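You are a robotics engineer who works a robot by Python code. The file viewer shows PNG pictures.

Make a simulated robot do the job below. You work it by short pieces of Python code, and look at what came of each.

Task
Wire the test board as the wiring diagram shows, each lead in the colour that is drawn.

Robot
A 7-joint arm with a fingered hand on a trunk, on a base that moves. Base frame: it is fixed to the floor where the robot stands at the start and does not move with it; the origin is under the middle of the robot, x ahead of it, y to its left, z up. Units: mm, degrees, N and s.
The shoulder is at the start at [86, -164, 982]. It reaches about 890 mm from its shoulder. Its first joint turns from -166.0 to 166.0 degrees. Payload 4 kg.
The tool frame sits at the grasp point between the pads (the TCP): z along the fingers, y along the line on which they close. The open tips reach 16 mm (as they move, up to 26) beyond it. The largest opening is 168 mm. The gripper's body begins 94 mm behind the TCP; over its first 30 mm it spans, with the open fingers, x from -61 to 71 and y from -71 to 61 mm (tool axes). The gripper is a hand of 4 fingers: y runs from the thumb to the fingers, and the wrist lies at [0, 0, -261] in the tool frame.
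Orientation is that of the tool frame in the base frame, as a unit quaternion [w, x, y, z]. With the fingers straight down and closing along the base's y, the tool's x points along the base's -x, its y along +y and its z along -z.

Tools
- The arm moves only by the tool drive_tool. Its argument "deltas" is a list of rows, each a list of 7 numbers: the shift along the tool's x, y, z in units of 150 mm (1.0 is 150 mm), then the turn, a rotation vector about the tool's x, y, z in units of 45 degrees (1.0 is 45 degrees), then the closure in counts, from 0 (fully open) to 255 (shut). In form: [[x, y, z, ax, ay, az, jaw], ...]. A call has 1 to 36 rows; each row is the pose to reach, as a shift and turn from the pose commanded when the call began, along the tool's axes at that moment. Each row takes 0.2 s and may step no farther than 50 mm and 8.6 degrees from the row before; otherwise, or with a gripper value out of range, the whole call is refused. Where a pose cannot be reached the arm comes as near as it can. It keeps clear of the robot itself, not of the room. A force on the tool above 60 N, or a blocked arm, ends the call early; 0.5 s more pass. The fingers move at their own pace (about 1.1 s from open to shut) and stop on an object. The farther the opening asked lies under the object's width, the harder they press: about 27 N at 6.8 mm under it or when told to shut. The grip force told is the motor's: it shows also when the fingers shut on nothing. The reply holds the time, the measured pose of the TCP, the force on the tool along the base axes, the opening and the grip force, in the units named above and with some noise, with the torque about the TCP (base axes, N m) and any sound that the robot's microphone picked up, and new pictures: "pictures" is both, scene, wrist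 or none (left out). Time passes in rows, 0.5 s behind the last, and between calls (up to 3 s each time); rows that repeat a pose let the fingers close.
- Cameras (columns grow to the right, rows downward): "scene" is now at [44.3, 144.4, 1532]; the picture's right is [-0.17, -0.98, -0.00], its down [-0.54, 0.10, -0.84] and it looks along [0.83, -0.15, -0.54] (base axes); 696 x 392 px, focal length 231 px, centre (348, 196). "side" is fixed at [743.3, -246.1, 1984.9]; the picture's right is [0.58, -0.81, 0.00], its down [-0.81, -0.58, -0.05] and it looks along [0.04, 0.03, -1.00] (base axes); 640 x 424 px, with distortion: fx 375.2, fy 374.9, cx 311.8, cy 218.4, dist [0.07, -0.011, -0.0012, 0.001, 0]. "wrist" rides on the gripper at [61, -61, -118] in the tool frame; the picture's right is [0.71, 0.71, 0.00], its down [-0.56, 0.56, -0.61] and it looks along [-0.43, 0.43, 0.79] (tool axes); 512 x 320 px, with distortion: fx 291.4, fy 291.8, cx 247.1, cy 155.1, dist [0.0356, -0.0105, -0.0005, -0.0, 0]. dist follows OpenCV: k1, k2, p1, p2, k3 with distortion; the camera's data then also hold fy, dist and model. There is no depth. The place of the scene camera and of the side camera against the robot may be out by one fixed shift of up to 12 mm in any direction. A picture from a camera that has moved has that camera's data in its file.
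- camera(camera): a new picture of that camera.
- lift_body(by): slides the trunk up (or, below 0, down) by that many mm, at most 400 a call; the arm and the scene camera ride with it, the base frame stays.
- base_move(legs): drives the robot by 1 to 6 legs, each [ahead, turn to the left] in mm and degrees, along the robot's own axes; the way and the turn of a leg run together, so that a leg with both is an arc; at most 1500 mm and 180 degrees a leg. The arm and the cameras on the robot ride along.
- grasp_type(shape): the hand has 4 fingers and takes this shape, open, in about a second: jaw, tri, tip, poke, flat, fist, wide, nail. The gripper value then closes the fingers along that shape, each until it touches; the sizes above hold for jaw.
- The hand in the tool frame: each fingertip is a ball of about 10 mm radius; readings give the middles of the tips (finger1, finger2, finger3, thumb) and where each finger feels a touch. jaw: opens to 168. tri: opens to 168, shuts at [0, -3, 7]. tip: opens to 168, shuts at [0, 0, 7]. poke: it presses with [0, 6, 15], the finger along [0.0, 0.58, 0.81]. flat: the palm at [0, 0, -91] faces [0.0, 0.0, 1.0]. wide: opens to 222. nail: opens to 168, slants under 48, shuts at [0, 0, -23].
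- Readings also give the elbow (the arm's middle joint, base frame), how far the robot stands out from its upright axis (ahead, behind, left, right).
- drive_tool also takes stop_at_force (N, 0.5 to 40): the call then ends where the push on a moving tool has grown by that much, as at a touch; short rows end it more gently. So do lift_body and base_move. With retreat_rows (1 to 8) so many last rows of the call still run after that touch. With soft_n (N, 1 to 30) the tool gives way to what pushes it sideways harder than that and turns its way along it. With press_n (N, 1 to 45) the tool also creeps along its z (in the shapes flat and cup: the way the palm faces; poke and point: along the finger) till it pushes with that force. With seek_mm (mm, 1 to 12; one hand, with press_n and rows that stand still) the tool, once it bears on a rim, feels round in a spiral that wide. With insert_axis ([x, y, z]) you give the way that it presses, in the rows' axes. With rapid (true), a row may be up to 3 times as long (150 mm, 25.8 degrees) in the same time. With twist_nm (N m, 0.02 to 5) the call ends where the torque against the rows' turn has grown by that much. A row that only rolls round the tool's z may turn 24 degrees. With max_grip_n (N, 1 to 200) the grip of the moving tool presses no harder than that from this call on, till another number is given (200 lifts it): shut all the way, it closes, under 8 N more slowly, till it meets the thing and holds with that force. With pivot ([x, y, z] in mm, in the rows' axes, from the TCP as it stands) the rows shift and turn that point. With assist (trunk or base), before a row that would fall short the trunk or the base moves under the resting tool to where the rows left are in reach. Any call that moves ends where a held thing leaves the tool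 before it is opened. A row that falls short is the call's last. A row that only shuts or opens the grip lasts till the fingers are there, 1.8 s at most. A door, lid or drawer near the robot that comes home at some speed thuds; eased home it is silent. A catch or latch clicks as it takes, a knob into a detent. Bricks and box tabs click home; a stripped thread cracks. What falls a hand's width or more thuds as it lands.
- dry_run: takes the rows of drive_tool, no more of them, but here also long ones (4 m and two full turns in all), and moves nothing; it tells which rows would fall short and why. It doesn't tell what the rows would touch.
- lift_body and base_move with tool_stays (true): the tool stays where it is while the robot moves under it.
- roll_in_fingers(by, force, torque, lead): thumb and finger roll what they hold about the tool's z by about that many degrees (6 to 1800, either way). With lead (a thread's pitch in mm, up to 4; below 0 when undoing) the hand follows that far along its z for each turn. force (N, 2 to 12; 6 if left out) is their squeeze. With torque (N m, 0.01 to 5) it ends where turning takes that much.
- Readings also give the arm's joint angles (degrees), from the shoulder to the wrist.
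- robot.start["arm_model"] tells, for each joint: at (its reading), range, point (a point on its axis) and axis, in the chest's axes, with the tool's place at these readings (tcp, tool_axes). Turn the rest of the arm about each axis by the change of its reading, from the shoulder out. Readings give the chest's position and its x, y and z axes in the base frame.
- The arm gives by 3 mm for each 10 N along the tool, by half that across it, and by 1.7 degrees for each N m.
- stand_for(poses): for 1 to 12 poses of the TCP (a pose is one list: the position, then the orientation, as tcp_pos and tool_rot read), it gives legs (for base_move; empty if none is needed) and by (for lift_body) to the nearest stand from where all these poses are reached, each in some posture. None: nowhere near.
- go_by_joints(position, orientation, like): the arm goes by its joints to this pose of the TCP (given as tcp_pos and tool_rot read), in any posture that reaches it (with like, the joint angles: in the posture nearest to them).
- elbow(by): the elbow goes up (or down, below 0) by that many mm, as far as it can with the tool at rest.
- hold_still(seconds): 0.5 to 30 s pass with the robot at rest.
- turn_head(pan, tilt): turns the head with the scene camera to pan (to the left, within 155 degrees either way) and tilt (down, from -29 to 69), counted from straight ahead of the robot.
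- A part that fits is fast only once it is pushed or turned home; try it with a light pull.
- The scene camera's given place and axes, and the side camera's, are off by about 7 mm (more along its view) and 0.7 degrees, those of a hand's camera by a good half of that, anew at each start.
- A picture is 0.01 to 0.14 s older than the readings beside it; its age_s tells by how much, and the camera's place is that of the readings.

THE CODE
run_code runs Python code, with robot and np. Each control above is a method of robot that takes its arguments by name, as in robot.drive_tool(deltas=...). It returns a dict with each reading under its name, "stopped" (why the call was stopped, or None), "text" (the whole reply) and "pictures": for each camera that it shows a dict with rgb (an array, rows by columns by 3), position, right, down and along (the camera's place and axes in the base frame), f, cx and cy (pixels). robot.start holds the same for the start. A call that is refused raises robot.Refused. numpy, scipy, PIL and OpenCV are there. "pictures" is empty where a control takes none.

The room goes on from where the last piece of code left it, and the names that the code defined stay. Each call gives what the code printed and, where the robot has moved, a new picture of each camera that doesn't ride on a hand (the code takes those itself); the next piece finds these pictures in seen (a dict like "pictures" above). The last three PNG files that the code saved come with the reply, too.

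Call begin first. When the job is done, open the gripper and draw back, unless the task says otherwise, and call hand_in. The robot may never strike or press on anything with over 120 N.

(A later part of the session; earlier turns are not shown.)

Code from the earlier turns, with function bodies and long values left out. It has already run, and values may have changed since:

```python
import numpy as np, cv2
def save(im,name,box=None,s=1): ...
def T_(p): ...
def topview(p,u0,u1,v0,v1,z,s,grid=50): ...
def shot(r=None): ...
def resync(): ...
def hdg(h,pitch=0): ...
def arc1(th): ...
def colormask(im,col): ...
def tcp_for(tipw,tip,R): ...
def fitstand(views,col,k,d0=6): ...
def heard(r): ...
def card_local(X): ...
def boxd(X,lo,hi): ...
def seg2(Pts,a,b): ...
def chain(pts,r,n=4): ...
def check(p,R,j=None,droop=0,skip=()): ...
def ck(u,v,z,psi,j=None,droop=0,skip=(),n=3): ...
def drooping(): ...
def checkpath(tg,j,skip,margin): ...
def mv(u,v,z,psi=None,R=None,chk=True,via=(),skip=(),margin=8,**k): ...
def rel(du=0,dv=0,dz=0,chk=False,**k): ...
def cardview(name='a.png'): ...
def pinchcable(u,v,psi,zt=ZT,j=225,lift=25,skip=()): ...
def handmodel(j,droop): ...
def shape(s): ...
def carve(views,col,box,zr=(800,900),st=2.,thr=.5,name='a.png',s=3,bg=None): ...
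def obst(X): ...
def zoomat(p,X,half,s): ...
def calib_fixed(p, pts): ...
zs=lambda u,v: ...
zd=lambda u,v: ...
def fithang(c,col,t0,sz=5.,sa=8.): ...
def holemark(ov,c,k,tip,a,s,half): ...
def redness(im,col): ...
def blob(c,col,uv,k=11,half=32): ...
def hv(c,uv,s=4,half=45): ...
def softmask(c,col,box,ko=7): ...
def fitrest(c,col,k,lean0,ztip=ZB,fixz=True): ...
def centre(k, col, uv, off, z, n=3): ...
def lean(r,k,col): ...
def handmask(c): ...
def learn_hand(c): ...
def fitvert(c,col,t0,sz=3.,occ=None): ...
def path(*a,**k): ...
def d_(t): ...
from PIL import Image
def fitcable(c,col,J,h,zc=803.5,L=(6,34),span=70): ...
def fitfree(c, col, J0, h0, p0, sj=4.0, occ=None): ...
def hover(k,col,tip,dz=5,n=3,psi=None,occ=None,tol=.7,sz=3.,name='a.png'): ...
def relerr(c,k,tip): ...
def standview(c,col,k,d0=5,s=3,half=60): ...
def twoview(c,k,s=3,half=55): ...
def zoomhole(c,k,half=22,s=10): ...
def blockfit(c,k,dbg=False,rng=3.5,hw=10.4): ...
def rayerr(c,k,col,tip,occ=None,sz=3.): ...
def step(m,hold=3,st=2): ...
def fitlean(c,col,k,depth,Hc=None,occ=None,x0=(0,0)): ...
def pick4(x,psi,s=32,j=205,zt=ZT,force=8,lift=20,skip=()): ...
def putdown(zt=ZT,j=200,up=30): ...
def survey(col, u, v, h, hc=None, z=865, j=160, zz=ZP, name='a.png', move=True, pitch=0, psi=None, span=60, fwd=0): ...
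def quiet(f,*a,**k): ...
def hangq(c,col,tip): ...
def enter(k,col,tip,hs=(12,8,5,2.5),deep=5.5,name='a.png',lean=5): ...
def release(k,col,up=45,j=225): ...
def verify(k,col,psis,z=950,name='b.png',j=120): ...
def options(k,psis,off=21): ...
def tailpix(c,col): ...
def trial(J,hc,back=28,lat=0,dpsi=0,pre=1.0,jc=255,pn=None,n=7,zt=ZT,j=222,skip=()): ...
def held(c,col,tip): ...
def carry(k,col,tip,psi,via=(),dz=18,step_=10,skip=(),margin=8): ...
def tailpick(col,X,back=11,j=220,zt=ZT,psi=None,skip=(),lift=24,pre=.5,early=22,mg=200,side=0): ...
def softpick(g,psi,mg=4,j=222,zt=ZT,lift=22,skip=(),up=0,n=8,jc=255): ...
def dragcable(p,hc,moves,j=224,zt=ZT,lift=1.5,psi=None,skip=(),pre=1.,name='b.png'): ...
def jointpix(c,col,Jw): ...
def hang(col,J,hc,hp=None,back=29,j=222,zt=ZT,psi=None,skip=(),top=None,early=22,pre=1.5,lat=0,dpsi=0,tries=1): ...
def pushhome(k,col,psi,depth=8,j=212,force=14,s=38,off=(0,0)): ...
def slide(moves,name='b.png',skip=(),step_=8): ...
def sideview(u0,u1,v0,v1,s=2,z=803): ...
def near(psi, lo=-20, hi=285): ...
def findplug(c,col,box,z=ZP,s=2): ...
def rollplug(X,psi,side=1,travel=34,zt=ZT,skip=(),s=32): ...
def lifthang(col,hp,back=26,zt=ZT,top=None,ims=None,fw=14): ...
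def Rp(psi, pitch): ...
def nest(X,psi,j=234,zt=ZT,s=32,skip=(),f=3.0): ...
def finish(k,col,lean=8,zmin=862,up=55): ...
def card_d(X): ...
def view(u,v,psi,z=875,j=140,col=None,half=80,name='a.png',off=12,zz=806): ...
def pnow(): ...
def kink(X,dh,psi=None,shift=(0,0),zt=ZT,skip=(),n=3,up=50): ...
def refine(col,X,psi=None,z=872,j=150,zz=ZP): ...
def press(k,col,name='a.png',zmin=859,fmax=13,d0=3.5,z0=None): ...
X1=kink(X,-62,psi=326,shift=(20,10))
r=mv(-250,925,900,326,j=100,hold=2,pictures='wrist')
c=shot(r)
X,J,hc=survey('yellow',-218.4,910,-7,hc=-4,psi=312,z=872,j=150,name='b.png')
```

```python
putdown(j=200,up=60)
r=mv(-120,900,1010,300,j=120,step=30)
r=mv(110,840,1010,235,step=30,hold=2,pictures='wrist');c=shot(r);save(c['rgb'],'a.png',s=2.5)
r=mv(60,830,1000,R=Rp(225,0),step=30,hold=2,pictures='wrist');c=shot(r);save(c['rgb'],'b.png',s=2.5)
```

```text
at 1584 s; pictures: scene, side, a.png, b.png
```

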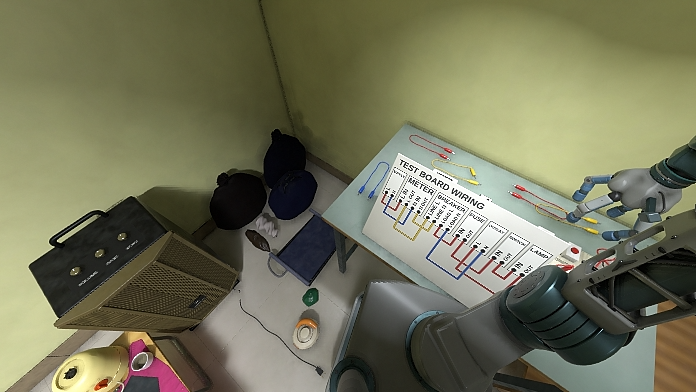

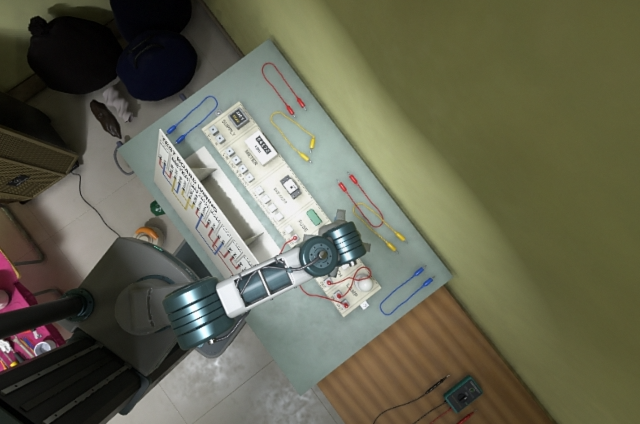

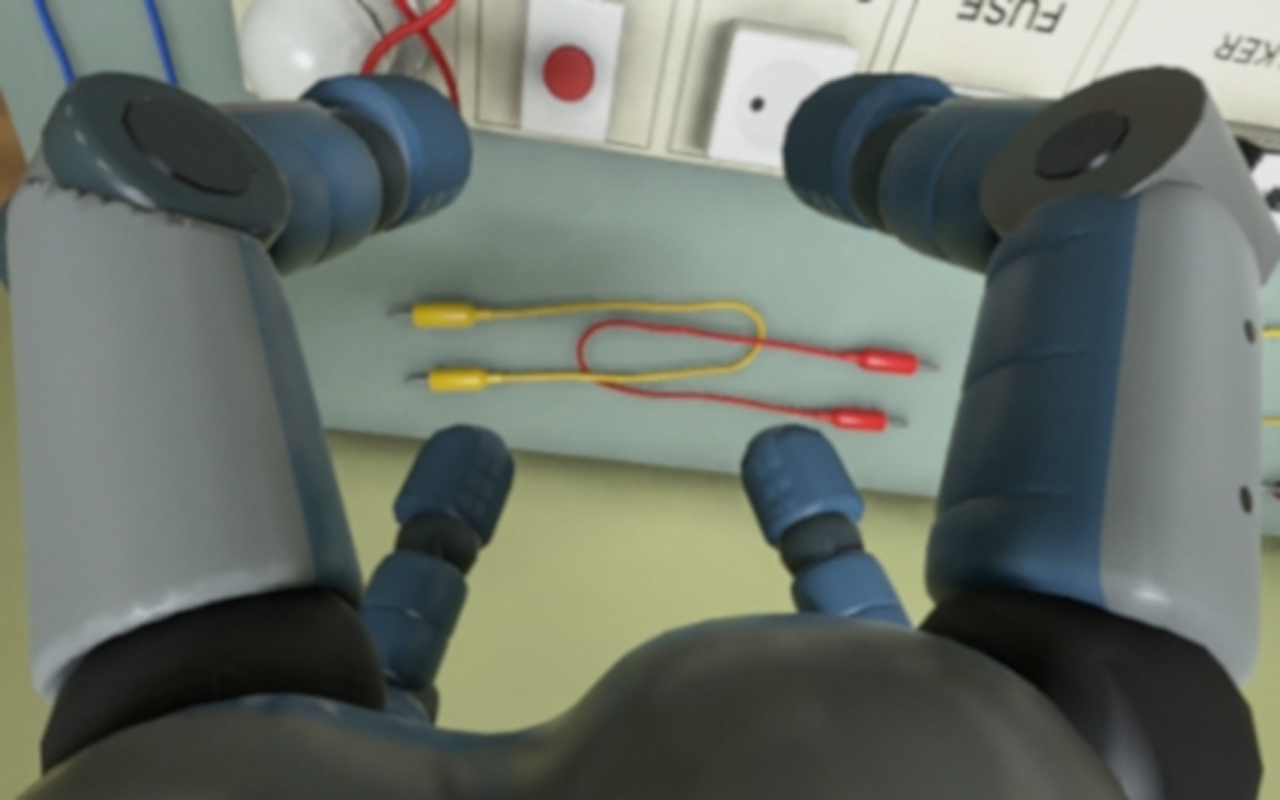

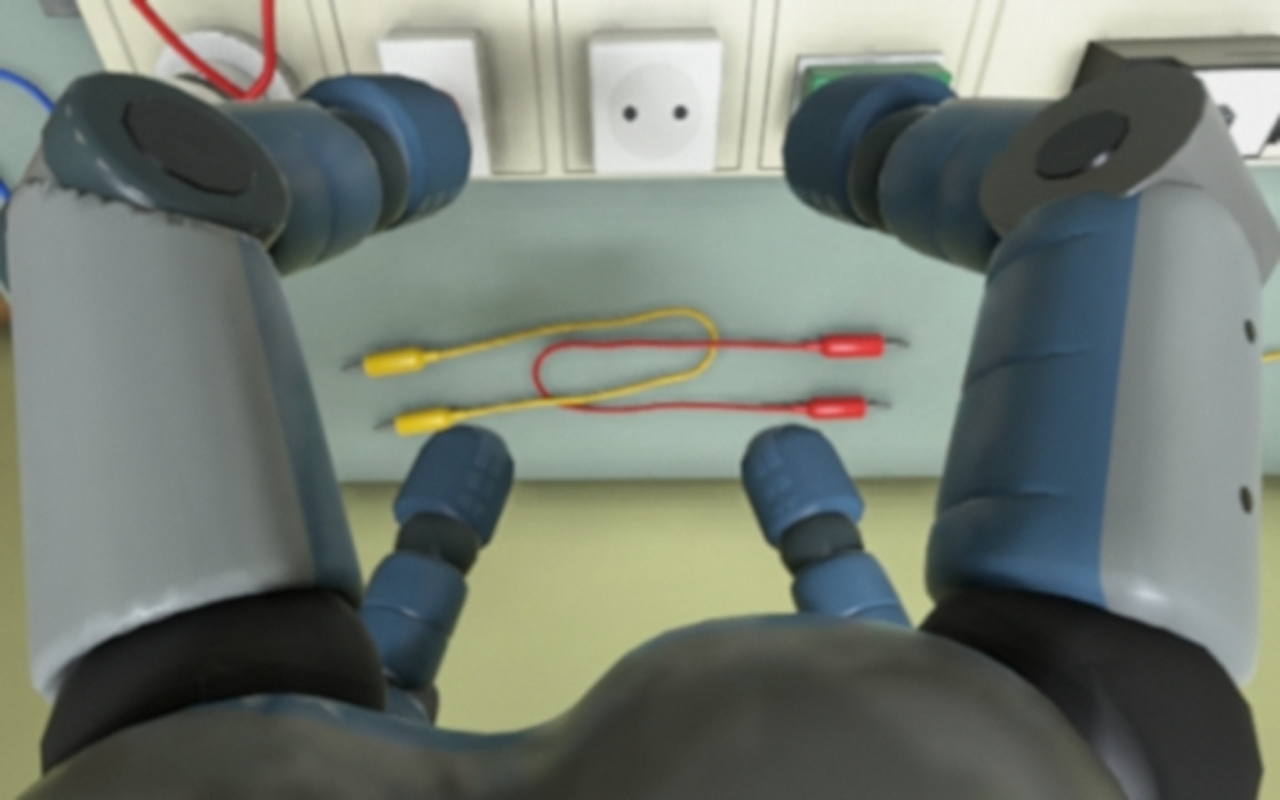

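```python
r=mv(150,700,960,200,j=60,step=30,hold=2,pictures='wrist');c=shot(r);save(c['rgb'],'a.png',s=2.5)
r=mv(100,715,945,255,j=60,step=30,hold=2,pictures='wrist');c=shot(r);save(c['rgb'],'b.png',s=2.5)
```

```text
at 1587 s; pictures: scene, side, a.png, b.png
```

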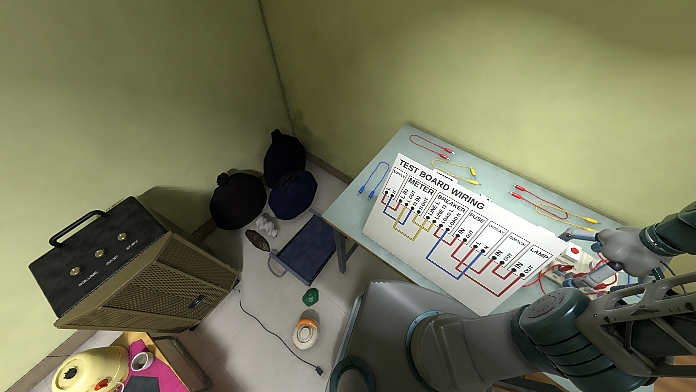

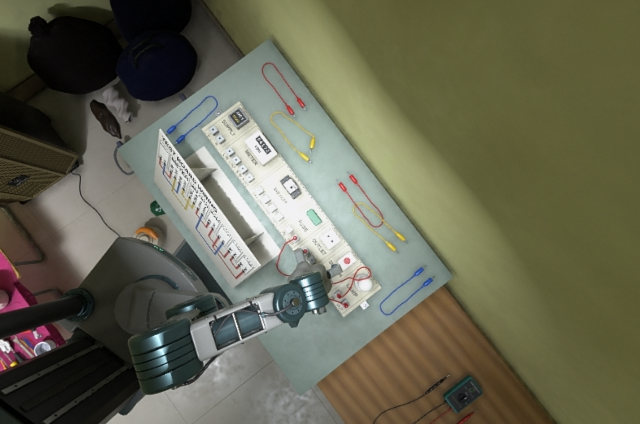

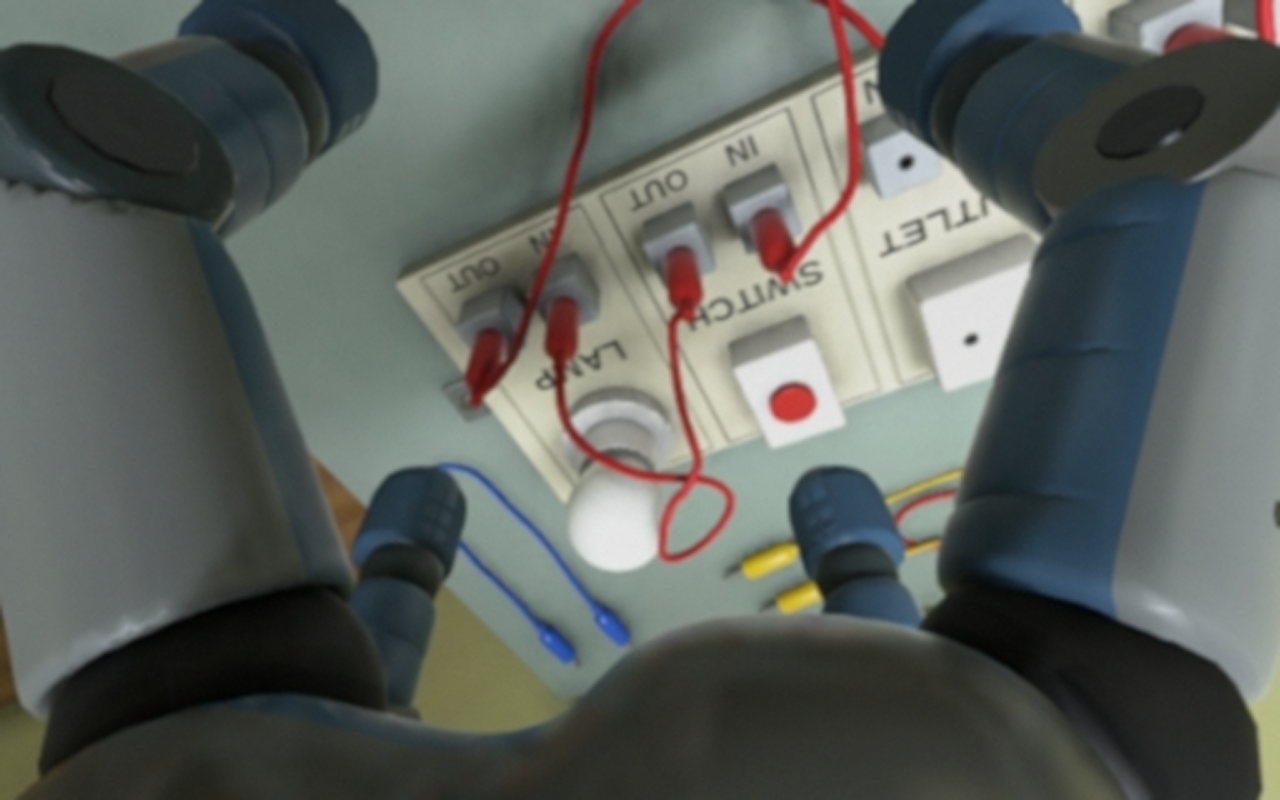

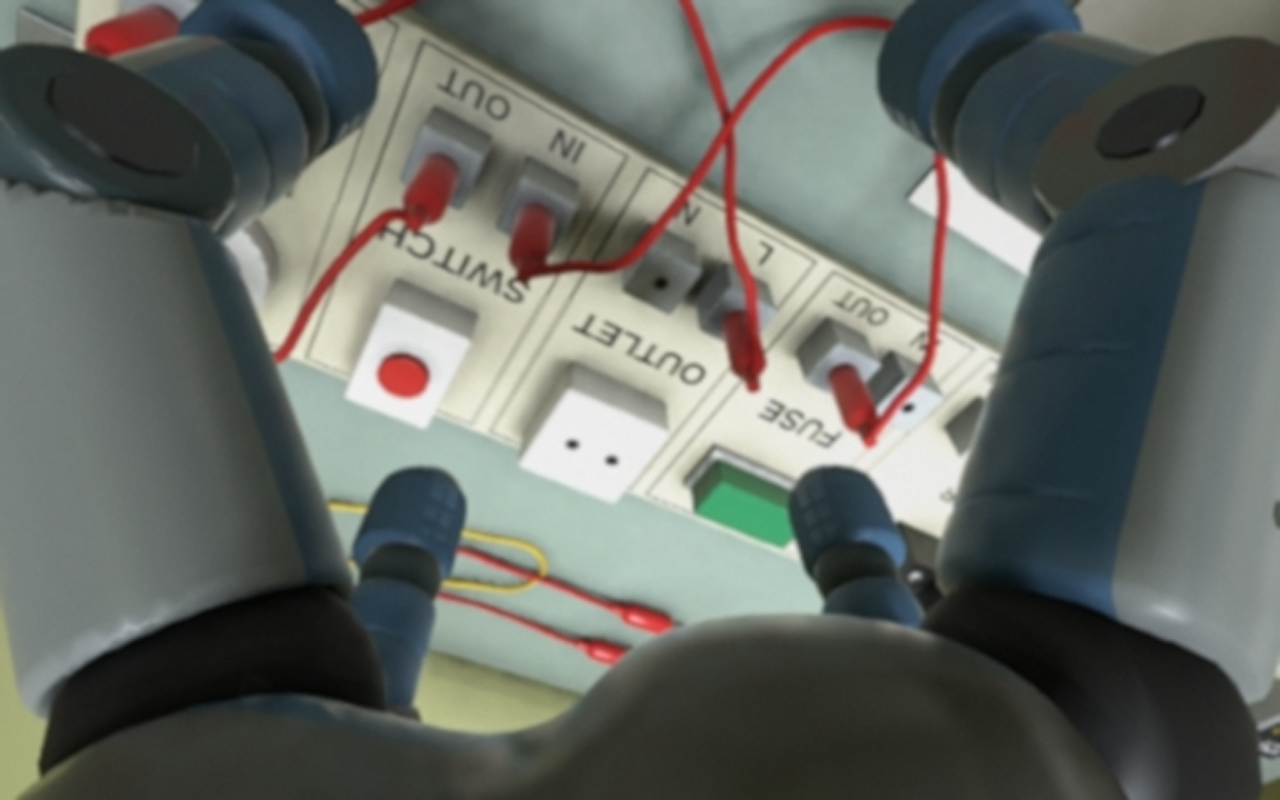

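```python
r=mv(60,800,1010,270,j=100,step=30)
r=mv(-240,920,915,326,via=[(-120,900,1010,300)],j=100,hold=2,step=30,pictures='wrist');c=shot(r)
Image.fromarray(topview(c,-440,-160,850,1040,805,3.5,25)).save('a.png');save(c['rgb'],'b.png',s=2)
print(findplug(c,'yellow',(-330,-170,870,1020)))
```

```text
[array([-228.1,  968.7,  134.4]), array([-207.4,  923.9,   14.2])]
at 1592 s; pictures: scene, side, a.png, b.png
```

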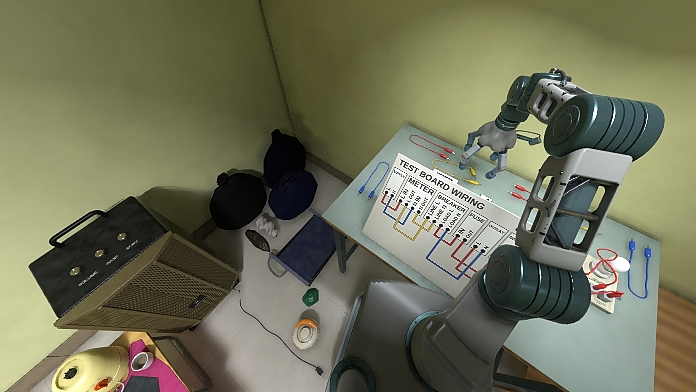

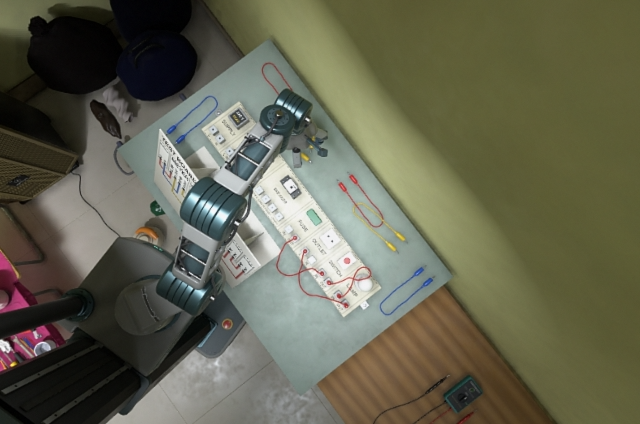

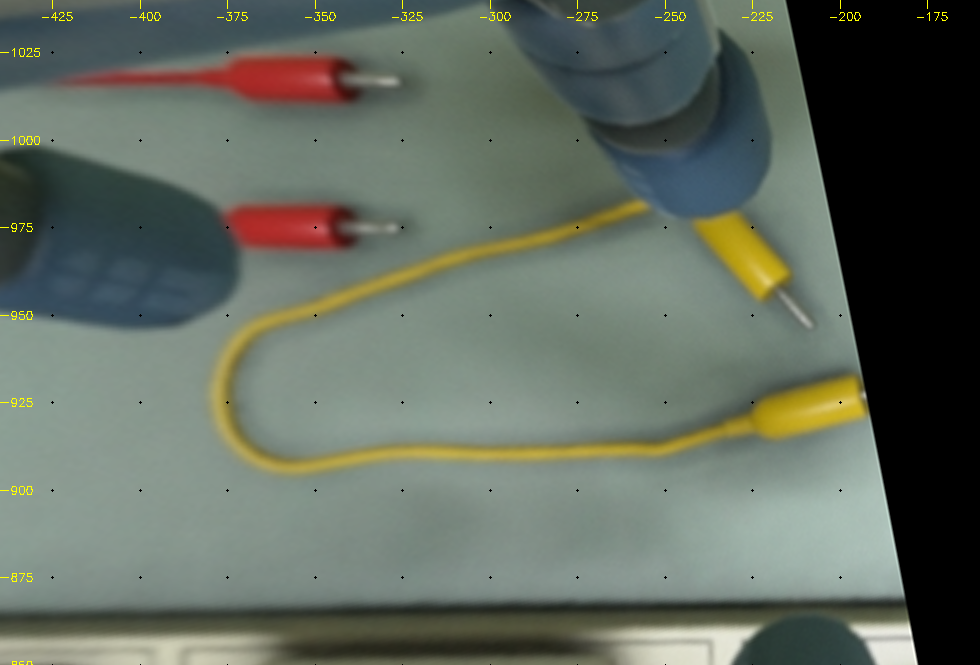

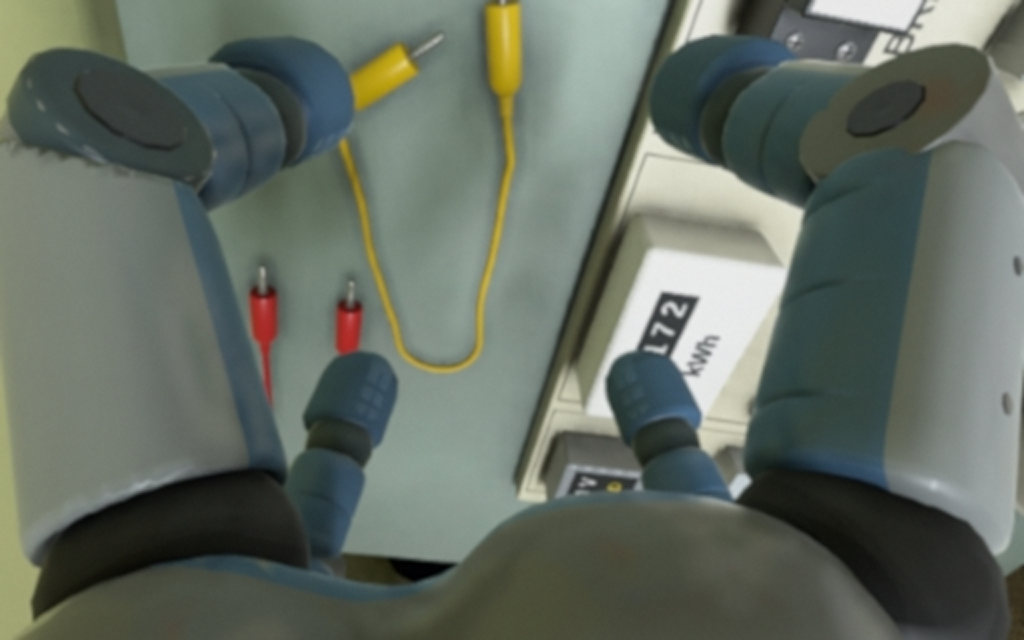

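```python
X=refine('yellow',[-207.4,923.9,14.2],329)
def turn(X,psi,steps,name='c.png',skip=()):
    # steps: (joint u, joint v, heading of the pin)
    mvs=[]
    for w in steps:
        p=np.array(w[:2])+25*T_(hdg(w[2]))[:2];mvs.append((p[0],p[1],psi+w[2]-X[2]))
    slide(mvs,name,skip)
c=nest(X,X[2]+225)
turn(X,X[2]+225,[(-222,912,30),(-212,905,55),(-205,897,80),(-200,890,105)])
save(shot()['rgb'],'a.png',s=2.5)
```

```text
plug [-206.7  923.9   14.8] q 0.93
nested at [-208.2  923.5  821.9] F [0.2 0.9 3.6]
   [-202.1  923.7  822.2] [-1.4 -0.3  4.5]
   [-198.4  925.2  821.7] [-0.4  0.1  2.9]
   [-200.8  922.9  820.7] [ 0.3 -0.1  3.7]
   [-206.3  915.1  821.5] [0.1 0.4 4.1]
at 1607 s; pictures: scene, side, c.png, a.png
```

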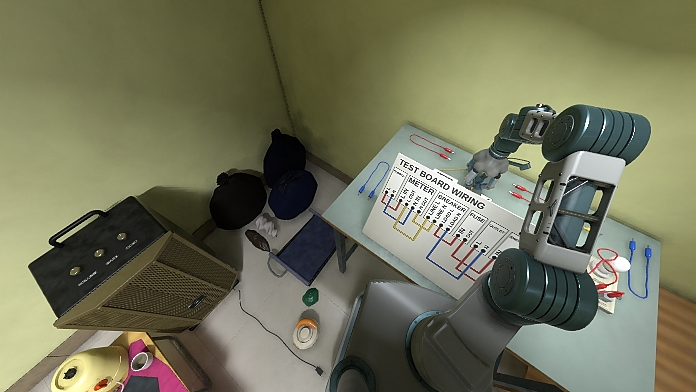

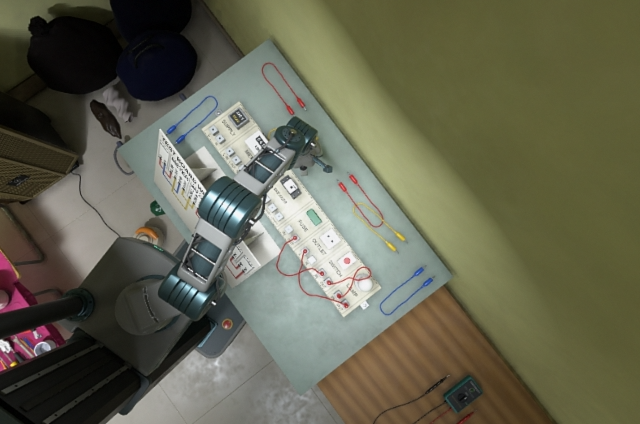

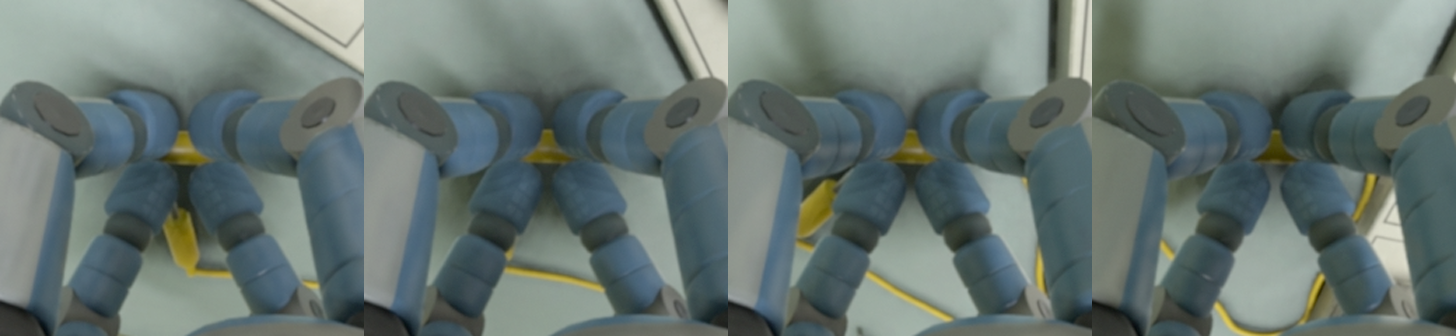

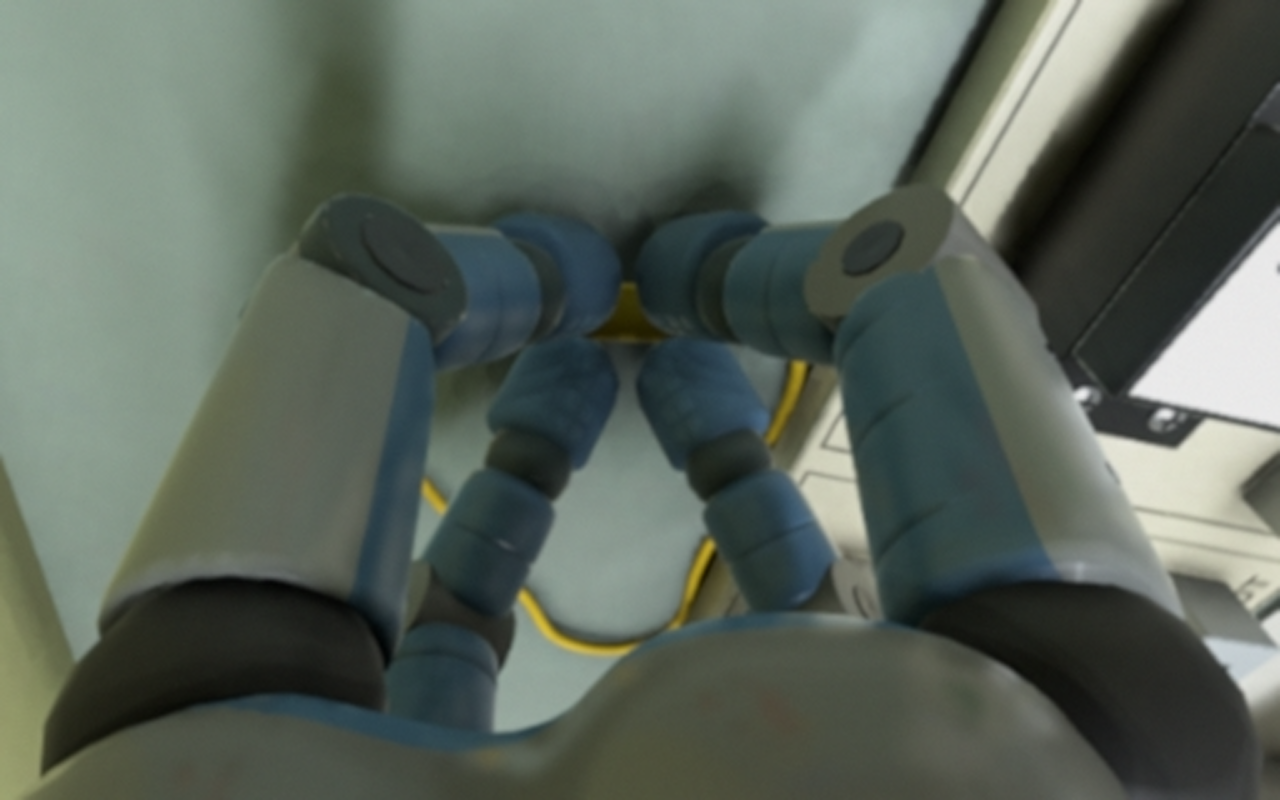

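```python
r=robot.hold_still(seconds=2)
turn(X,X[2]+225,[(-200,915,105)])
r=rel(dz=55,step=8,hold=1);resync()
r=mv(-225,930,905,326,j=100,hold=2,step=30,pictures='wrist');c=shot(r)
Image.fromarray(topview(c,-420,-140,850,1040,805,3.5,25)).save('a.png');save(c['rgb'],'b.png',s=2)
print(findplug(c,'yellow',(-330,-150,870,1020)))
```

```text
[-206.7  939.2  821.4] [-1.3 -2.3  2.5]
[array([-224.5,  976.9,  120.3]), array([-196. ,  947.8,   80.8])]
at 1613 s; pictures: scene, side, c.png, a.png, b.png
```

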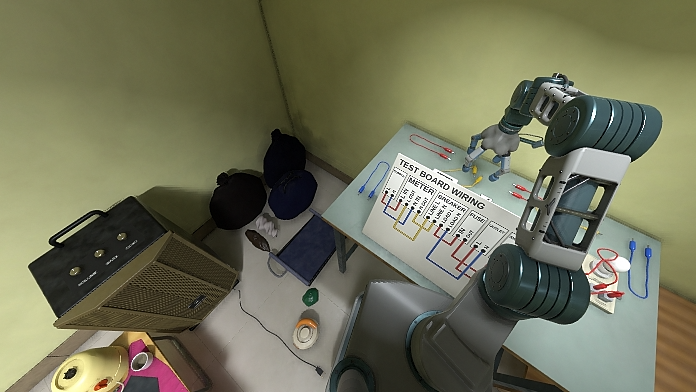

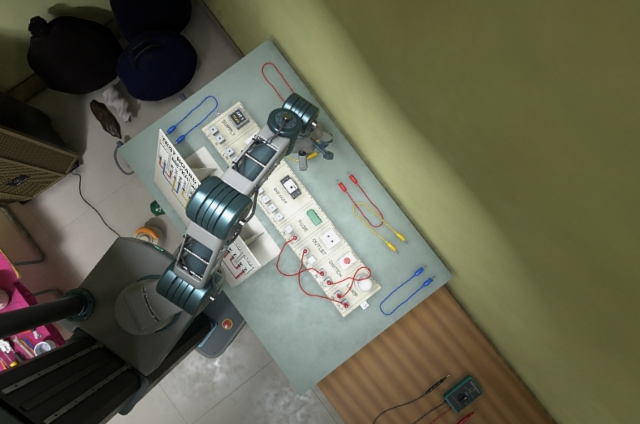

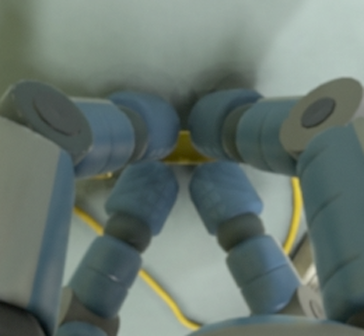

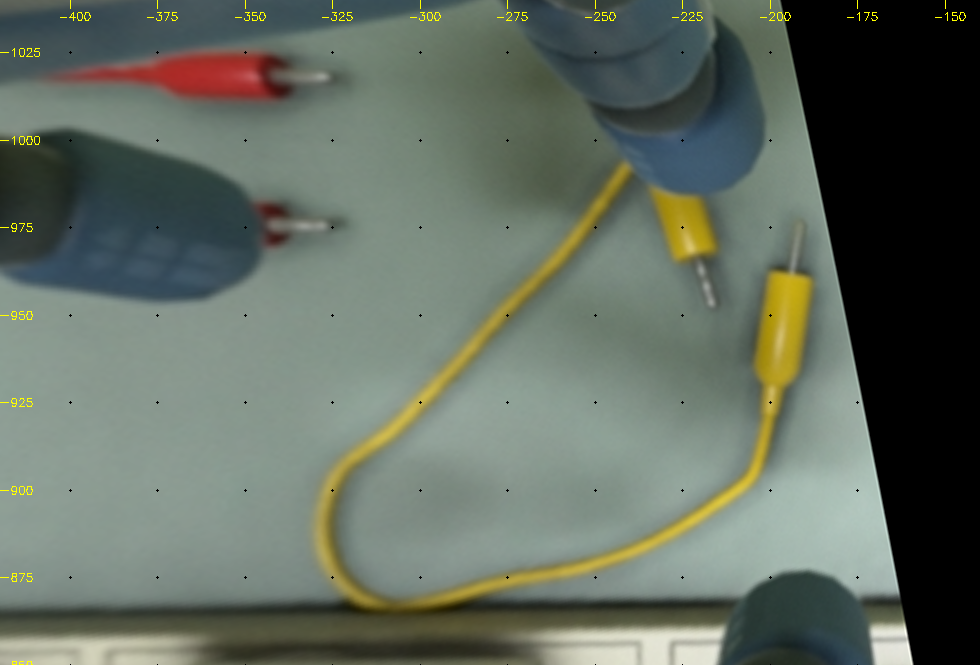

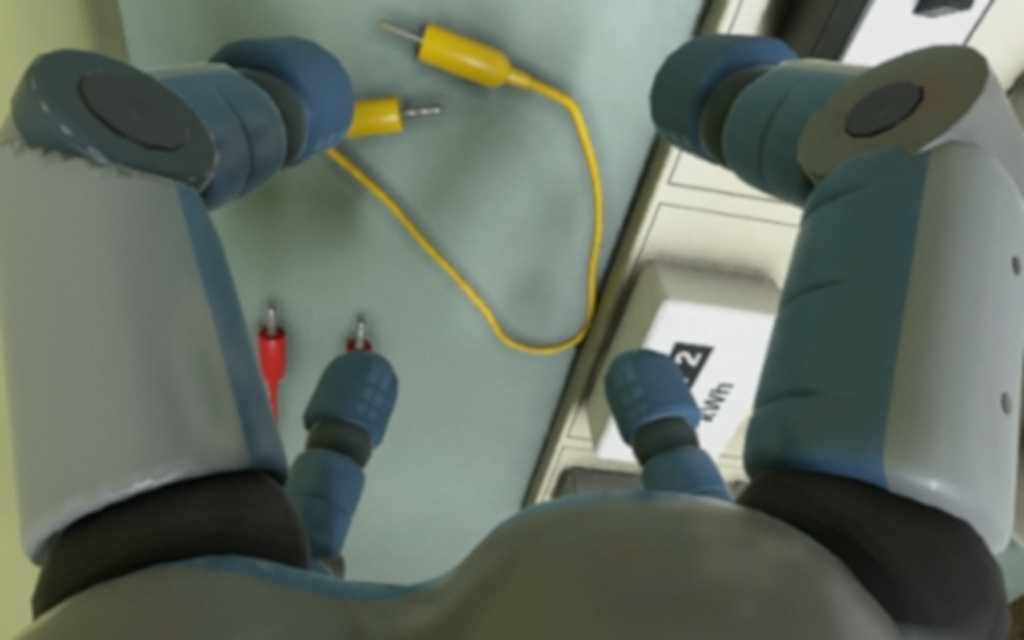

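```python
import linecache
print(kink.__code__.co_filename, tailpick.__code__.co_filename, nest.__code__.co_filename, rollplug.__code__.co_filename, finish.__code__.co_filename, hang.__code__.co_filename,pushhome.__code__.co_filename)
stem=kink.__code__.co_filename[:5]
ks=[k for k in linecache.cache if k.startswith(stem)]
print(len(ks),ks[:3],ks[-3:])
```

```text
code201 code149 code186 code176 code189 code155 code161
22 ['code2', 'code20', 'code21'] ['code208', 'code209', 'code210']
at 1613 s; pictures: none, as the robot has not moved
```

```python
import re
def piece(i):
    L=linecache.cache.get('code%d'%i)
    if not L: return ''
    out=[];ind=False
    for l in L[2]:
        if l.startswith('def '): ind=True;out.append(l.split('(')[0]+'..\n');continue
        if ind and (l.startswith(' ') or not l.strip()): continue
        ind=False;out.append(l)
    return ''.join(out)
print('\n'.join('#%d '%i+piece(i)[:420] for i in range(168,194))[:6900])
```

```text
#168 
grip(150,4);mv(210,530,900,105,step=25)
X,J,hc=survey('red',212,506,-35,name='c.png',j=150,z=870,psi=102,fwd=-10)
assert np.hypot(X[0]-212,X[1]-506)<10
mv(212,506,865,190,j=234)
ps=X[2]+225;c=nest(X,ps)
slide([(170,510,ps-50),(125,545,ps-100),(88,600,ps-145)])
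r=rel(dz=50,step=10);resync();r=mv(115,615,880,135,j=170,hold=2,pictures='wrist');c=shot(r)
Image.fromarray(topview(c,30,200,540,700,805,3.5,25)).save('a.png'
#169 
X,J,hc=survey('red',84,597,201,204,name='b.png',j=170,z=870)
tip=hang('red',J,hc,X[2])

#170 
X,J,hc=survey('red',84,597,201,204,name='b.png',j=170,z=875,fwd=-22,psi=150)
tip=hang('red',J,hc,150)

#171 
r=mv(*(here()[:2]),823,chk=False,step=6);ims=[]
s_=T_(hdg(204-90))*26
c=step(s_,1,4);ims.append(crop(c,2,(150,0,350,200)))
c=step([0,0,24],1,4);ims.append(crop(c,2,(150,0,350,200)))
tip=lifthang('red',240,27,ims=ims)

#172 
def near..
def kink..
def findplug..
r=grip(160,4);r=mv(105,620,890,135,hold=2,pictures='wrist');c=shot(r)
r=mv(95,600,900,60,hold=2,pictures='wrist');c2=shot(r)
print(findplug(c,'red',(20,180,540,700)),findplug(c2,'red',(20,180,540,700)))
mosaic([topview(cc,20,180,540,700,806,3.5,25) for cc in (c,c2)],2,'a.png')

#173 
r=mv(135,635,890,150,chk=False,step=8);r=mv(120,615,890,100)
r=mv(100,600,890,70,hold=2,pictures='wrist',j=130);c2=shot(r)
print(findplug(c2,'red',(20,180,540,700)))
Image.fromarray(np.hstack([topview(c2,20,180,540,700,806,3.5,25),sideview(-60,260,480,800,1.75)])).save('a.png')

#174 
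X=findplug(c2,'red',(20,180,540,700))[0]
X2=kink(X,-85,psi=X[2]-135,shift=(28,-38),n=4)
X,J,hc=survey('red',*X2,hc=205,name='b.png',j=150,z=870,psi=100)

#175 
print(S['r']['joint angles'],S['r'].get('trunk travel left (down, up)'),psi_now(),est())
r=rel(dz=50,step=8,hold=1);resync();mv(110,620,875,60,j=150)
X,J,hc=survey('red',85,625,145,hc=205,name='b.png',j=150,z=870,psi=95,fwd=-10)

#176 
def rollplug..
rollplug(X,X[2]-135,side=1)
r=mv(100,605,880,80,j=140,hold=2,pictures='wrist');c=shot(r);print(findplug(c,'red',(20,180,540,700)))
Image.fromarray(topview(c,20,180,540,700,806,3.5,25)).save('a.png')

#177 
def lifthang..
X,J,hc=survey('red',80.4,619.5,197,name='b.png',j=170,z=872,fwd=-24,psi=140)
tip=hang('red',J,hc,120,back=28)

#178 
X,J,hc=survey('red',80.4,619.5,197,name='b.png',j=150,z=865,fwd=-24,psi=115)
tip=hang('red',J,hc,100,back=28)

#179 
def Rp..
ps=psi_now();ims=[]
r=mv(205,610,852,ps,step=10,hold=1,pictures='wrist');ims.append(crop(shot(r),1.6,(150,0,350,200)))
for pit,z in [(0,836),(15,834),(30,832),(42,832)]:
    r=mv(205,610,z,R=Rp(ps,pit),step=5,ang=3,hold=1,pictures='wrist',skip=TIPS);ims.append(crop(shot(r),1.6,(150,0,350,200)));print(pit,T_(r['force']))
mosaic(ims,5,'a.png',.9)

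#180 
print(clear());ims=[]
r=mv(205,610,836,ps,step=5,ang=4,hold=1,pictures='wrist',skip=TIPS);ims.append(crop(shot(r),2,(150,0,350,200)))
r=rel(dz=22,step=5,hold=1,pictures='wrist');ims.append(crop(shot(r),2,(150,0,350,200)))
tip=lifthang('red',197,26,ims=ims)

#181 
ims=[];bx=(130,0,370,200)
r=mv(268,590,850,ps,step=10,hold=1)
r=mv(268,590,836,ps,step=5)
r=mv(268,590,829,R=Rp(ps,36),step=5,ang=3,hold=1,pictures='wrist',skip=TIPS);ims.append(crop(shot(r),1.5,bx));print(clear())
f=T_(hdg(ps+45));sd=T_(hdg(ps+45-90))
for m in (sd*15+f*3,sd*15+f*8,sd*10+f*12):
    r=rel(*m,chk=True,step=4,hold=1,pictures='wrist',skip=TIPS);ims.append(crop(shot(r),1.5,bx));print(T_(r['force']),clear
#182 
ims=[]
r=mv(*(here()-[0,0,3]),R=Rp(ps,42),step=4,ang=3,skip=TIPS)
for m in (-sd*20-f*6,-sd*20-f*6,-sd*20-f*6,-sd*15-f*6):
    r=rel(*m,chk=True,step=5,hold=1,pictures='wrist',skip=TIPS);ims.append(crop(shot(r),1.5,bx));print(est(),T_(r['force']),clear())
mosaic(ims,4,'a.png')

#183 
r=mv(*(here()+[0,0,8]),ps,step=5,ang=4,skip=TIPS)
r=quiet(mv,*(here()[:2]),815,chk=False,step=3,stop_at_force=2);grip(215,4);rel(dz=45,step=8,hold=1);resync()
r=mv(235,540,880,150,j=140,hold=2,pictures='wrist');c=shot(r);L=findplug(c,'red',(170,330,480,620));print(L)
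Image.fromarray(np.hstack([topview(c,170,330,470,630,806,3.5,25),sideview(50,370,470,790,1.75)])).save('a.png')

#184 
X=L[0];ps=X[2]-225   # tail on the camera side
ps=ps+360 if ps<-20 else ps
print(ps)
# turn anticlockwise so that the range of the wrist suffices
mv(232,533,870,ps+60,j=234);c=nest(X,ps,f=3.5);ims=[crop(c,1.5,(130,0,370,200))]
for w in [(245,515,ps+35),(262,515,ps+70),(280,525,ps+105),(292,520,ps+120)]:
    r=mv(w[0],w[1],here()[2],w[2],step=5,ang=4,skip=TIPS,pictures='wrist',hold=2);ims.append(crop(shot(r),1.5,(130
#185 
p0=psi_now()
slide([(240,520,p0-20),(180,535,p0-50),(135,565,p0-80),(108,595,p0-105)],name='c.png')
r=rel(dz=50,step=8,hold=1);resync()
r=mv(110,600,880,75,j=140,hold=2,pictures='wrist');c=shot(r);L=findplug(c,'red',(40,200,520,680));print(L)
Image.fromarray(topview(c,40,200,530,690,806,3.5,25)).save('a.png')

#186 
def nest..
X,q=fitflat(c,'red',106,605,295);print(X,q)
X2=kink(X,-70,psi=X[2]-225+0,shift=(8,-6),n=3)
r=mv(110,600,880,85,j=140,hold=2,pictures='wrist');c=shot(r);L=findplug(c,'red',(40,200,520,680));print(L)
Image.fromarray(topview(c,40,200,530,690,806,3.5,25)).save('a.png')

#187 
Jv=np.array([130.5,616.])+28*T_(hdg(172))[:2]
tip=hang('red',Jv,172,200,back=28,j=213)

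#188 
tip=np.array([15.4,-16.8,70.])
tip=carry(12,'red',tip,88,via=[(95,665,925,108),(45,700,942,95),(10,722,940,88)],dz=16,margin=3)
tip=enter(12,'red',tip,deep=7,lean=8)

#189 
def finish..
snap=finish(12,'red')

#190 
c=shot();save(c['rgb'],'a.png',s=2);print(clear(),check(S['cp'],S['cR'])[:3]);Image.fromarray(sideview(-150,250,560,860,2)).save('b.png')

#191 
r=mv(20,708,892,step=5,margin=2);r=mv(18,728,930,step=6,margin=2);r=mv(0,742,940,80,step=8,j=190,hold=2,pictures='wrist');c1=shot(r)
r=mv(-18,742,940,45,hold=2,pictures='wrist');c2=shot(r)
x,t,a=fitstand([c1,c2],'red',12,4);mosaic([overlay(c1,t,a,3,55),overlay(c2,t,a,3,55)],2,'b.png')
assert x[2]<8 and np.hypot(*x[:2])<9
snap=pushhome(12,'red',45,3.5,off=x[3:5]+x[:2]*.3,s=37,j=208)
x=verify(12,'red',[45,100],z=965,j
#192 
VS=[]
for u in (-110,-220,-320,-410):
    r=mv(u,752,965,45,j=110,step=25,hold=2,pictures='wrist');VS.append(shot(r));print(u,clear())
mosaic([c['rgb'][:200] for c in VS],2,'a.png',1.4)
MH={}
for c in VS:
    for k in range(1,12):
        uv=proj(c,B_(*HOLE[k]))[0]
        if 150<uv[0]<345 and 8<uv[1]<150:
            hu=dark(c['rgb'],uv);MH.setdefault(k,[]).append(T_(onz(c,hu,ZB))[:2]-HOLE[k][:2])
for k in sorted(M
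#193 
ims=[]
for c,(u0,u1) in zip(VS,[(-185,-60),(-280,-155),(-380,-255),(-465,-340)]):
    ims.append(topview(c,u0,u1,705,790,816,5.5,0));print(c['q'])
mosaic(ims,2,'a.png')
c=VS[3]
Image.fromarray(np.hstack([topview(VS[0],-120,20,640,730,803,3.5,25),topview(VS[3],-470,-330,640,730,803,3.5,25)])).save('b.png')
print(np.round(T_(arm()[0])),S['r']['trunk travel left (down, up)'])
at 1613 s; pictures: none, as the robot has not moved
```

```python
print('\n'.join('#%d '%i+piece(i)[:260] for i in range(128,168))[:6900])
```

```text
#128 
ims=[crop(c,3,(150,20,350,220))]
c=step([0,-15,0],2,4);status();ims.append(crop(c,3,(150,20,350,220)));mosaic(ims,2,'a.png')

#129 
r=rel(0,12,14,step=5);r=mv(258,622,852,120,step=8,ang=5,hold=1,pictures='wrist');c=shot(r);status();ims=[c['rgb']]
r=mv(238,655,850,200,step=8,ang=5,hold=1,pictures='wrist');c=shot(r);status();ims.append(c['rgb'])
mosaic(ims,2,'a.png',1.4)

#130 
putdown(j=205,up=45)
r=mv(270,630,900,100,step=20,j=170)
def survey..
X,J,hc=survey('red',289,659,125,33)

#131 
import io,contextlib
def quiet..
def hangq..
def hang..
print([l for l in S['r']['text'].split('\n') if 'joints allow' in l],psi_now())
tip=hang('red',J,hc,X[2],j=226,psi=-24)

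#132 
def carry..
def enter..
c=carry(13,tip,80,via=[(240,635,930,0),(150,650,935,50)])
tip=enter(13,'red',tip)

#133 
def enter..
r=rel(dz=50,step=15);r=mv(100,720,975,60,j=60,step=25)
r=mv(115,715,975,45,j=0,hold=2,pictures='wrist');c1=shot(r)
r=mv(100,650,900,90,hold=2,pictures='wrist',j=60);c2=shot(r)
mosaic([topview(c1,0,280,560,780,803,2.5,50),topview(c2,0,280,560,780,8
#134 
def dragcable..
mv(100,660,870,82,j=226,step=20)
dragcable((100.5,660.5),126,[(122,632,None),(142,606,None)])
putdown(j=200,up=45)
r=mv(105,655,870,82,j=160,hold=2,pictures='wrist');c=shot(r)
Image.fromarray(topview(c,30,190,590,730,805,4,25)).save('a.png')

#135 
X,J,hc=survey('red',99,672,73,155,name='b.png')
tip=hang('red',J,hc,X[2],j=224)

#136 
status();c=shot();t_,g=fitvert(c,'red',tip,6)
ims=[crop(c,4,(190,30,330,200))]
h=here()
r=path([(B_(*(h+d)),None) for d in ([-12,8,2],[8,-8,0],[-12,8,2],[8,-8,0],[0,0,0])],step=12,hold=8,pictures='wrist');c=shot(r);t_,g=fitvert(c,'red',tip,6)
ims.append(crop(
#137 
tip=np.array([27,-12.6,76.]);psi=psi_now()
c=carry(13,tip,psi,via=[(115,655,935,psi)],step_=10)
tip=enter(13,'red',tip)

#138 
def press..
def release..
snap=press(13,'red')

#139 
def verify..
c=step([0,0,-1.5]);print(T_(S['r']['mean force']))
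release(13,'red',up=60)
x=verify(13,'red',[100,30],z=960)
r=mv(200,690,1000,45,j=0,step=25,hold=2,pictures='wrist');c1=shot(r)
Image.fromarray(topview(c1,40,380,460,740,803,2.6,50)).save('a.png')
#140 
def options..
options(12,range(30,125,15));print();options(15,range(0,100,15))
X,J,hc=survey('red',237,653,77,55,name='b.png')
tip=hang('red',J,hc,X[2],j=222)

#141 
grip(175,4)
X,J,hc=survey('red',237,653,77,55,name='b.png',j=175,z=870)
tip=hang('red',J,hc,X[2],j=222)

#142 
def hang..
tip=hang('red',J,hc,X[2],back=28)

#143 
src=inspect.getsource(hang)
def hang..
tip=hang('red',J,hc,X[2],back=25)

#144 
def tailpix..
def trial..
ims=[]
for kw in [dict(pre=0),dict(pre=1.5),dict(pre=1,jc=247),dict(pre=0,dpsi=20),dict(pre=0,lat=3.5)]:
    im,dd=trial(J,hc,**kw);ims.append(im)
    if dd<6:break
mosaic(ims,len(ims),'a.png')

#145 
def lifthang..
tip=lifthang('red',X[2],24)

#146 
def held..
def carry..
tip=np.array([12.6,-15.2,73.])
tip=carry(12,'red',tip,85,via=[(160,630,893,35),(95,645,897,60),(70,665,940,75),(20,725,945,85)],margin=4)
tip=enter(12,'red',tip)

#147 
r=mv(95,690,930,45,j=120,step=20,hold=2,pictures='wrist');c1=shot(r)
r=mv(160,690,1010,45,j=0,step=25,hold=2,pictures='wrist');c2=shot(r)
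Image.fromarray(np.hstack([topview(c1,20,160,620,760,806,5,25),topview(c2,0,350,460,740,803,2.5,50)])).save('a.png')

#148 
def tailpick..
grip(170,4)
mv(280,540,900,0,step=25)
X,J,hc=survey('red',298,518,-28,-25,name='b.png',j=175,psi=-30)
print([l for l in S['r']['text'].split('\n') if 'joints allow' in l],psi_now())

#149 
def tailpick..
c=tailpick('red',X,side=90)

#150 
d=-T_(hdg(60))*14
c=step([d[0],d[1],0],2,5);save(c['rgb'],'a.png',s=2)

#151 
r=grip(175,3,max_grip_n=200);r=rel(dz=25,step=10)
X,J,hc=survey('red',296,519,-30,-20,name='b.png',j=175,psi=15,move=False)
def softpick..
a=T_(hdg(X[2]))[:2]
c=softpick(X[:2]-(27+7)*a,X[2]+45,mg=4,j=218)

#152 
c=step([8,-4,25],2,6);ims=[crop(c,2.5,(130,0,390,240))];status()
c=step([0,0,27],4,6);ims.append(crop(c,2.5,(130,0,390,240)));status();mosaic(ims,2,'a.png')

#153 
r=grip(150,4,max_grip_n=200)
r=mv(272,520,865,15,hold=2,pictures='wrist')
X,J,hc=survey('red',296,519,-30,-20,name='b.png',psi=15,move=False)
assert abs(X[0]-296)<8
a=T_(hdg(X[2]))[:2]
c=softpick(X[:2]-(27+6)*a,X[2]+45,mg=8,j=215,up=1.5)
d=-T_(hdg(60))*12;c=s
#154 
def dragcable..
grip(200,3,max_grip_n=200);mv(250,540,870,15);mv(118,640,870,45,j=224,step=25)
dragcable((118.5,640),92,[(124,600,None),(130,555,None)])
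r=grip(205,3);rel(dz=50,step=10);resync()
r=mv(150,690,1010,45,j=120,step=25);r=rel(j=0,hold=3,pictures='w
#155 
def jointpix..
def hang..
grip(175,4)
X,J,hc=survey('red',298,528,-8,20,name='b.png',j=175,z=870)
tip=hang('red',J,hc,X[2])

#156 
tip=np.array([17.6,-19.3,73.])
tip=carry(15,'red',tip,15,via=[(235,575,890,-5),(165,635,892,10),(125,680,925,15)],dz=16)
tip=enter(15,'red',tip)

#157 
c=shot();t2,e,d,hh,ov=rayerr(c,15,'red',tip,sz=.5);t3,a3=fithang(c,'red',tip,2,8)
mosaic([ov,overlay(c,t3,a3,3,55,p=TC)],2,'a.png',1.4)

#158 
b=-T_(hdg(60))
c=step(b*5+[0,0,-2],3);z1=zoomhole(c,15,16,14);c2=shot();c3=shot()
avg=dict(c);avg['rgb']=np.mean([c['rgb'],c2['rgb'],c3['rgb']],0).astype(np.uint8)
mosaic([zoomhole(avg,15,16,14),cv2.resize(hv(c,proj(c,B_(*(HOLE[15]+[0,0,25])))[0],4,55),(448,4
#159 
c=step(-b*7,2)
snap=press(15,'red')
if snap:
    c=step([0,0,-1.5]);print(T_(S['r']['mean force']));release(15,'red',up=55,j=230)

#160 
r=rel(dz=4,step=2,hold=2);print(T_(r['mean force']))
r=grip(226,4);r=rel(dz=62,step=4,hold=1,stop_at_force=3);resync();print(est(),r['stopped'])
r=rel(j=170,hold=3,pictures='wrist');c1=shot(r)
r=mv(116,735,935,60,hold=2,pictures='wrist');c2=shot(r)
x,t,a=fits
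#161 
def pushhome..
snap=pushhome(15,'red',45,10.5,off=(.7,.3))
x=verify(15,'red',[45,100],z=960,j=170)
r=mv(120,700,1010,45,j=120,step=25);r=rel(j=0,hold=3,pictures='wrist');c2=shot(r)
Image.fromarray(topview(c2,-50,300,480,740,803,2.5,50)).save('a.png')

#162 
def nest..
def slide..
grip(170,4)
X,J,hc=survey('red',112,652,185,name='c.png',j=175,z=880,psi=50,fwd=-5)
c=nest(X,X[2]-135)
slide([(113,620),(125,590)])

#163 
def sideview..
slide([(190,545),(235,520),(215,495),(160,500)])
save(shot()['rgb'],'c.png',s=1.4)
Image.fromarray(sideview(-50,380,460,800)).save('a.png')

#164 
slide([(200,535)])
r=rel(dz=70,step=10);resync()
print(ck(210,560,900,6,0))
mv(210,560,900,6);shape('tip')
X=look('red',200,535,186,psi=6,z=860,j=170)

#165 
c=pick(X,psi=X[2]-180,s=26,j=225,lift=25)
r=mv(215,570,900,15,step=12);r=mv(215,590,955,15,step=12,hold=3);status()
Image.fromarray(sideview(-50,380,460,800)).save('a.png')
p=robot.camera(camera='scene')['pictures']['scene'];save(p['rgb'],'b.png',(500,250,696
#166 
ims=[]
for w in [(215,585,915,15),(175,570,880,20),(135,560,845,25),(125,575,828,25)]:
    r=mv(*w,step=10,hold=2);ims.append(sideview(0,300,480,780,1.2))
mosaic(ims,4,'a.png');status()

#167 
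print(S['r']['text'][:300]);print(heard(S['r']))
resync();r=grip(120,3,max_grip_n=200);mv(215,590,975
at 1613 s; pictures: none, as the robot has not moved
```

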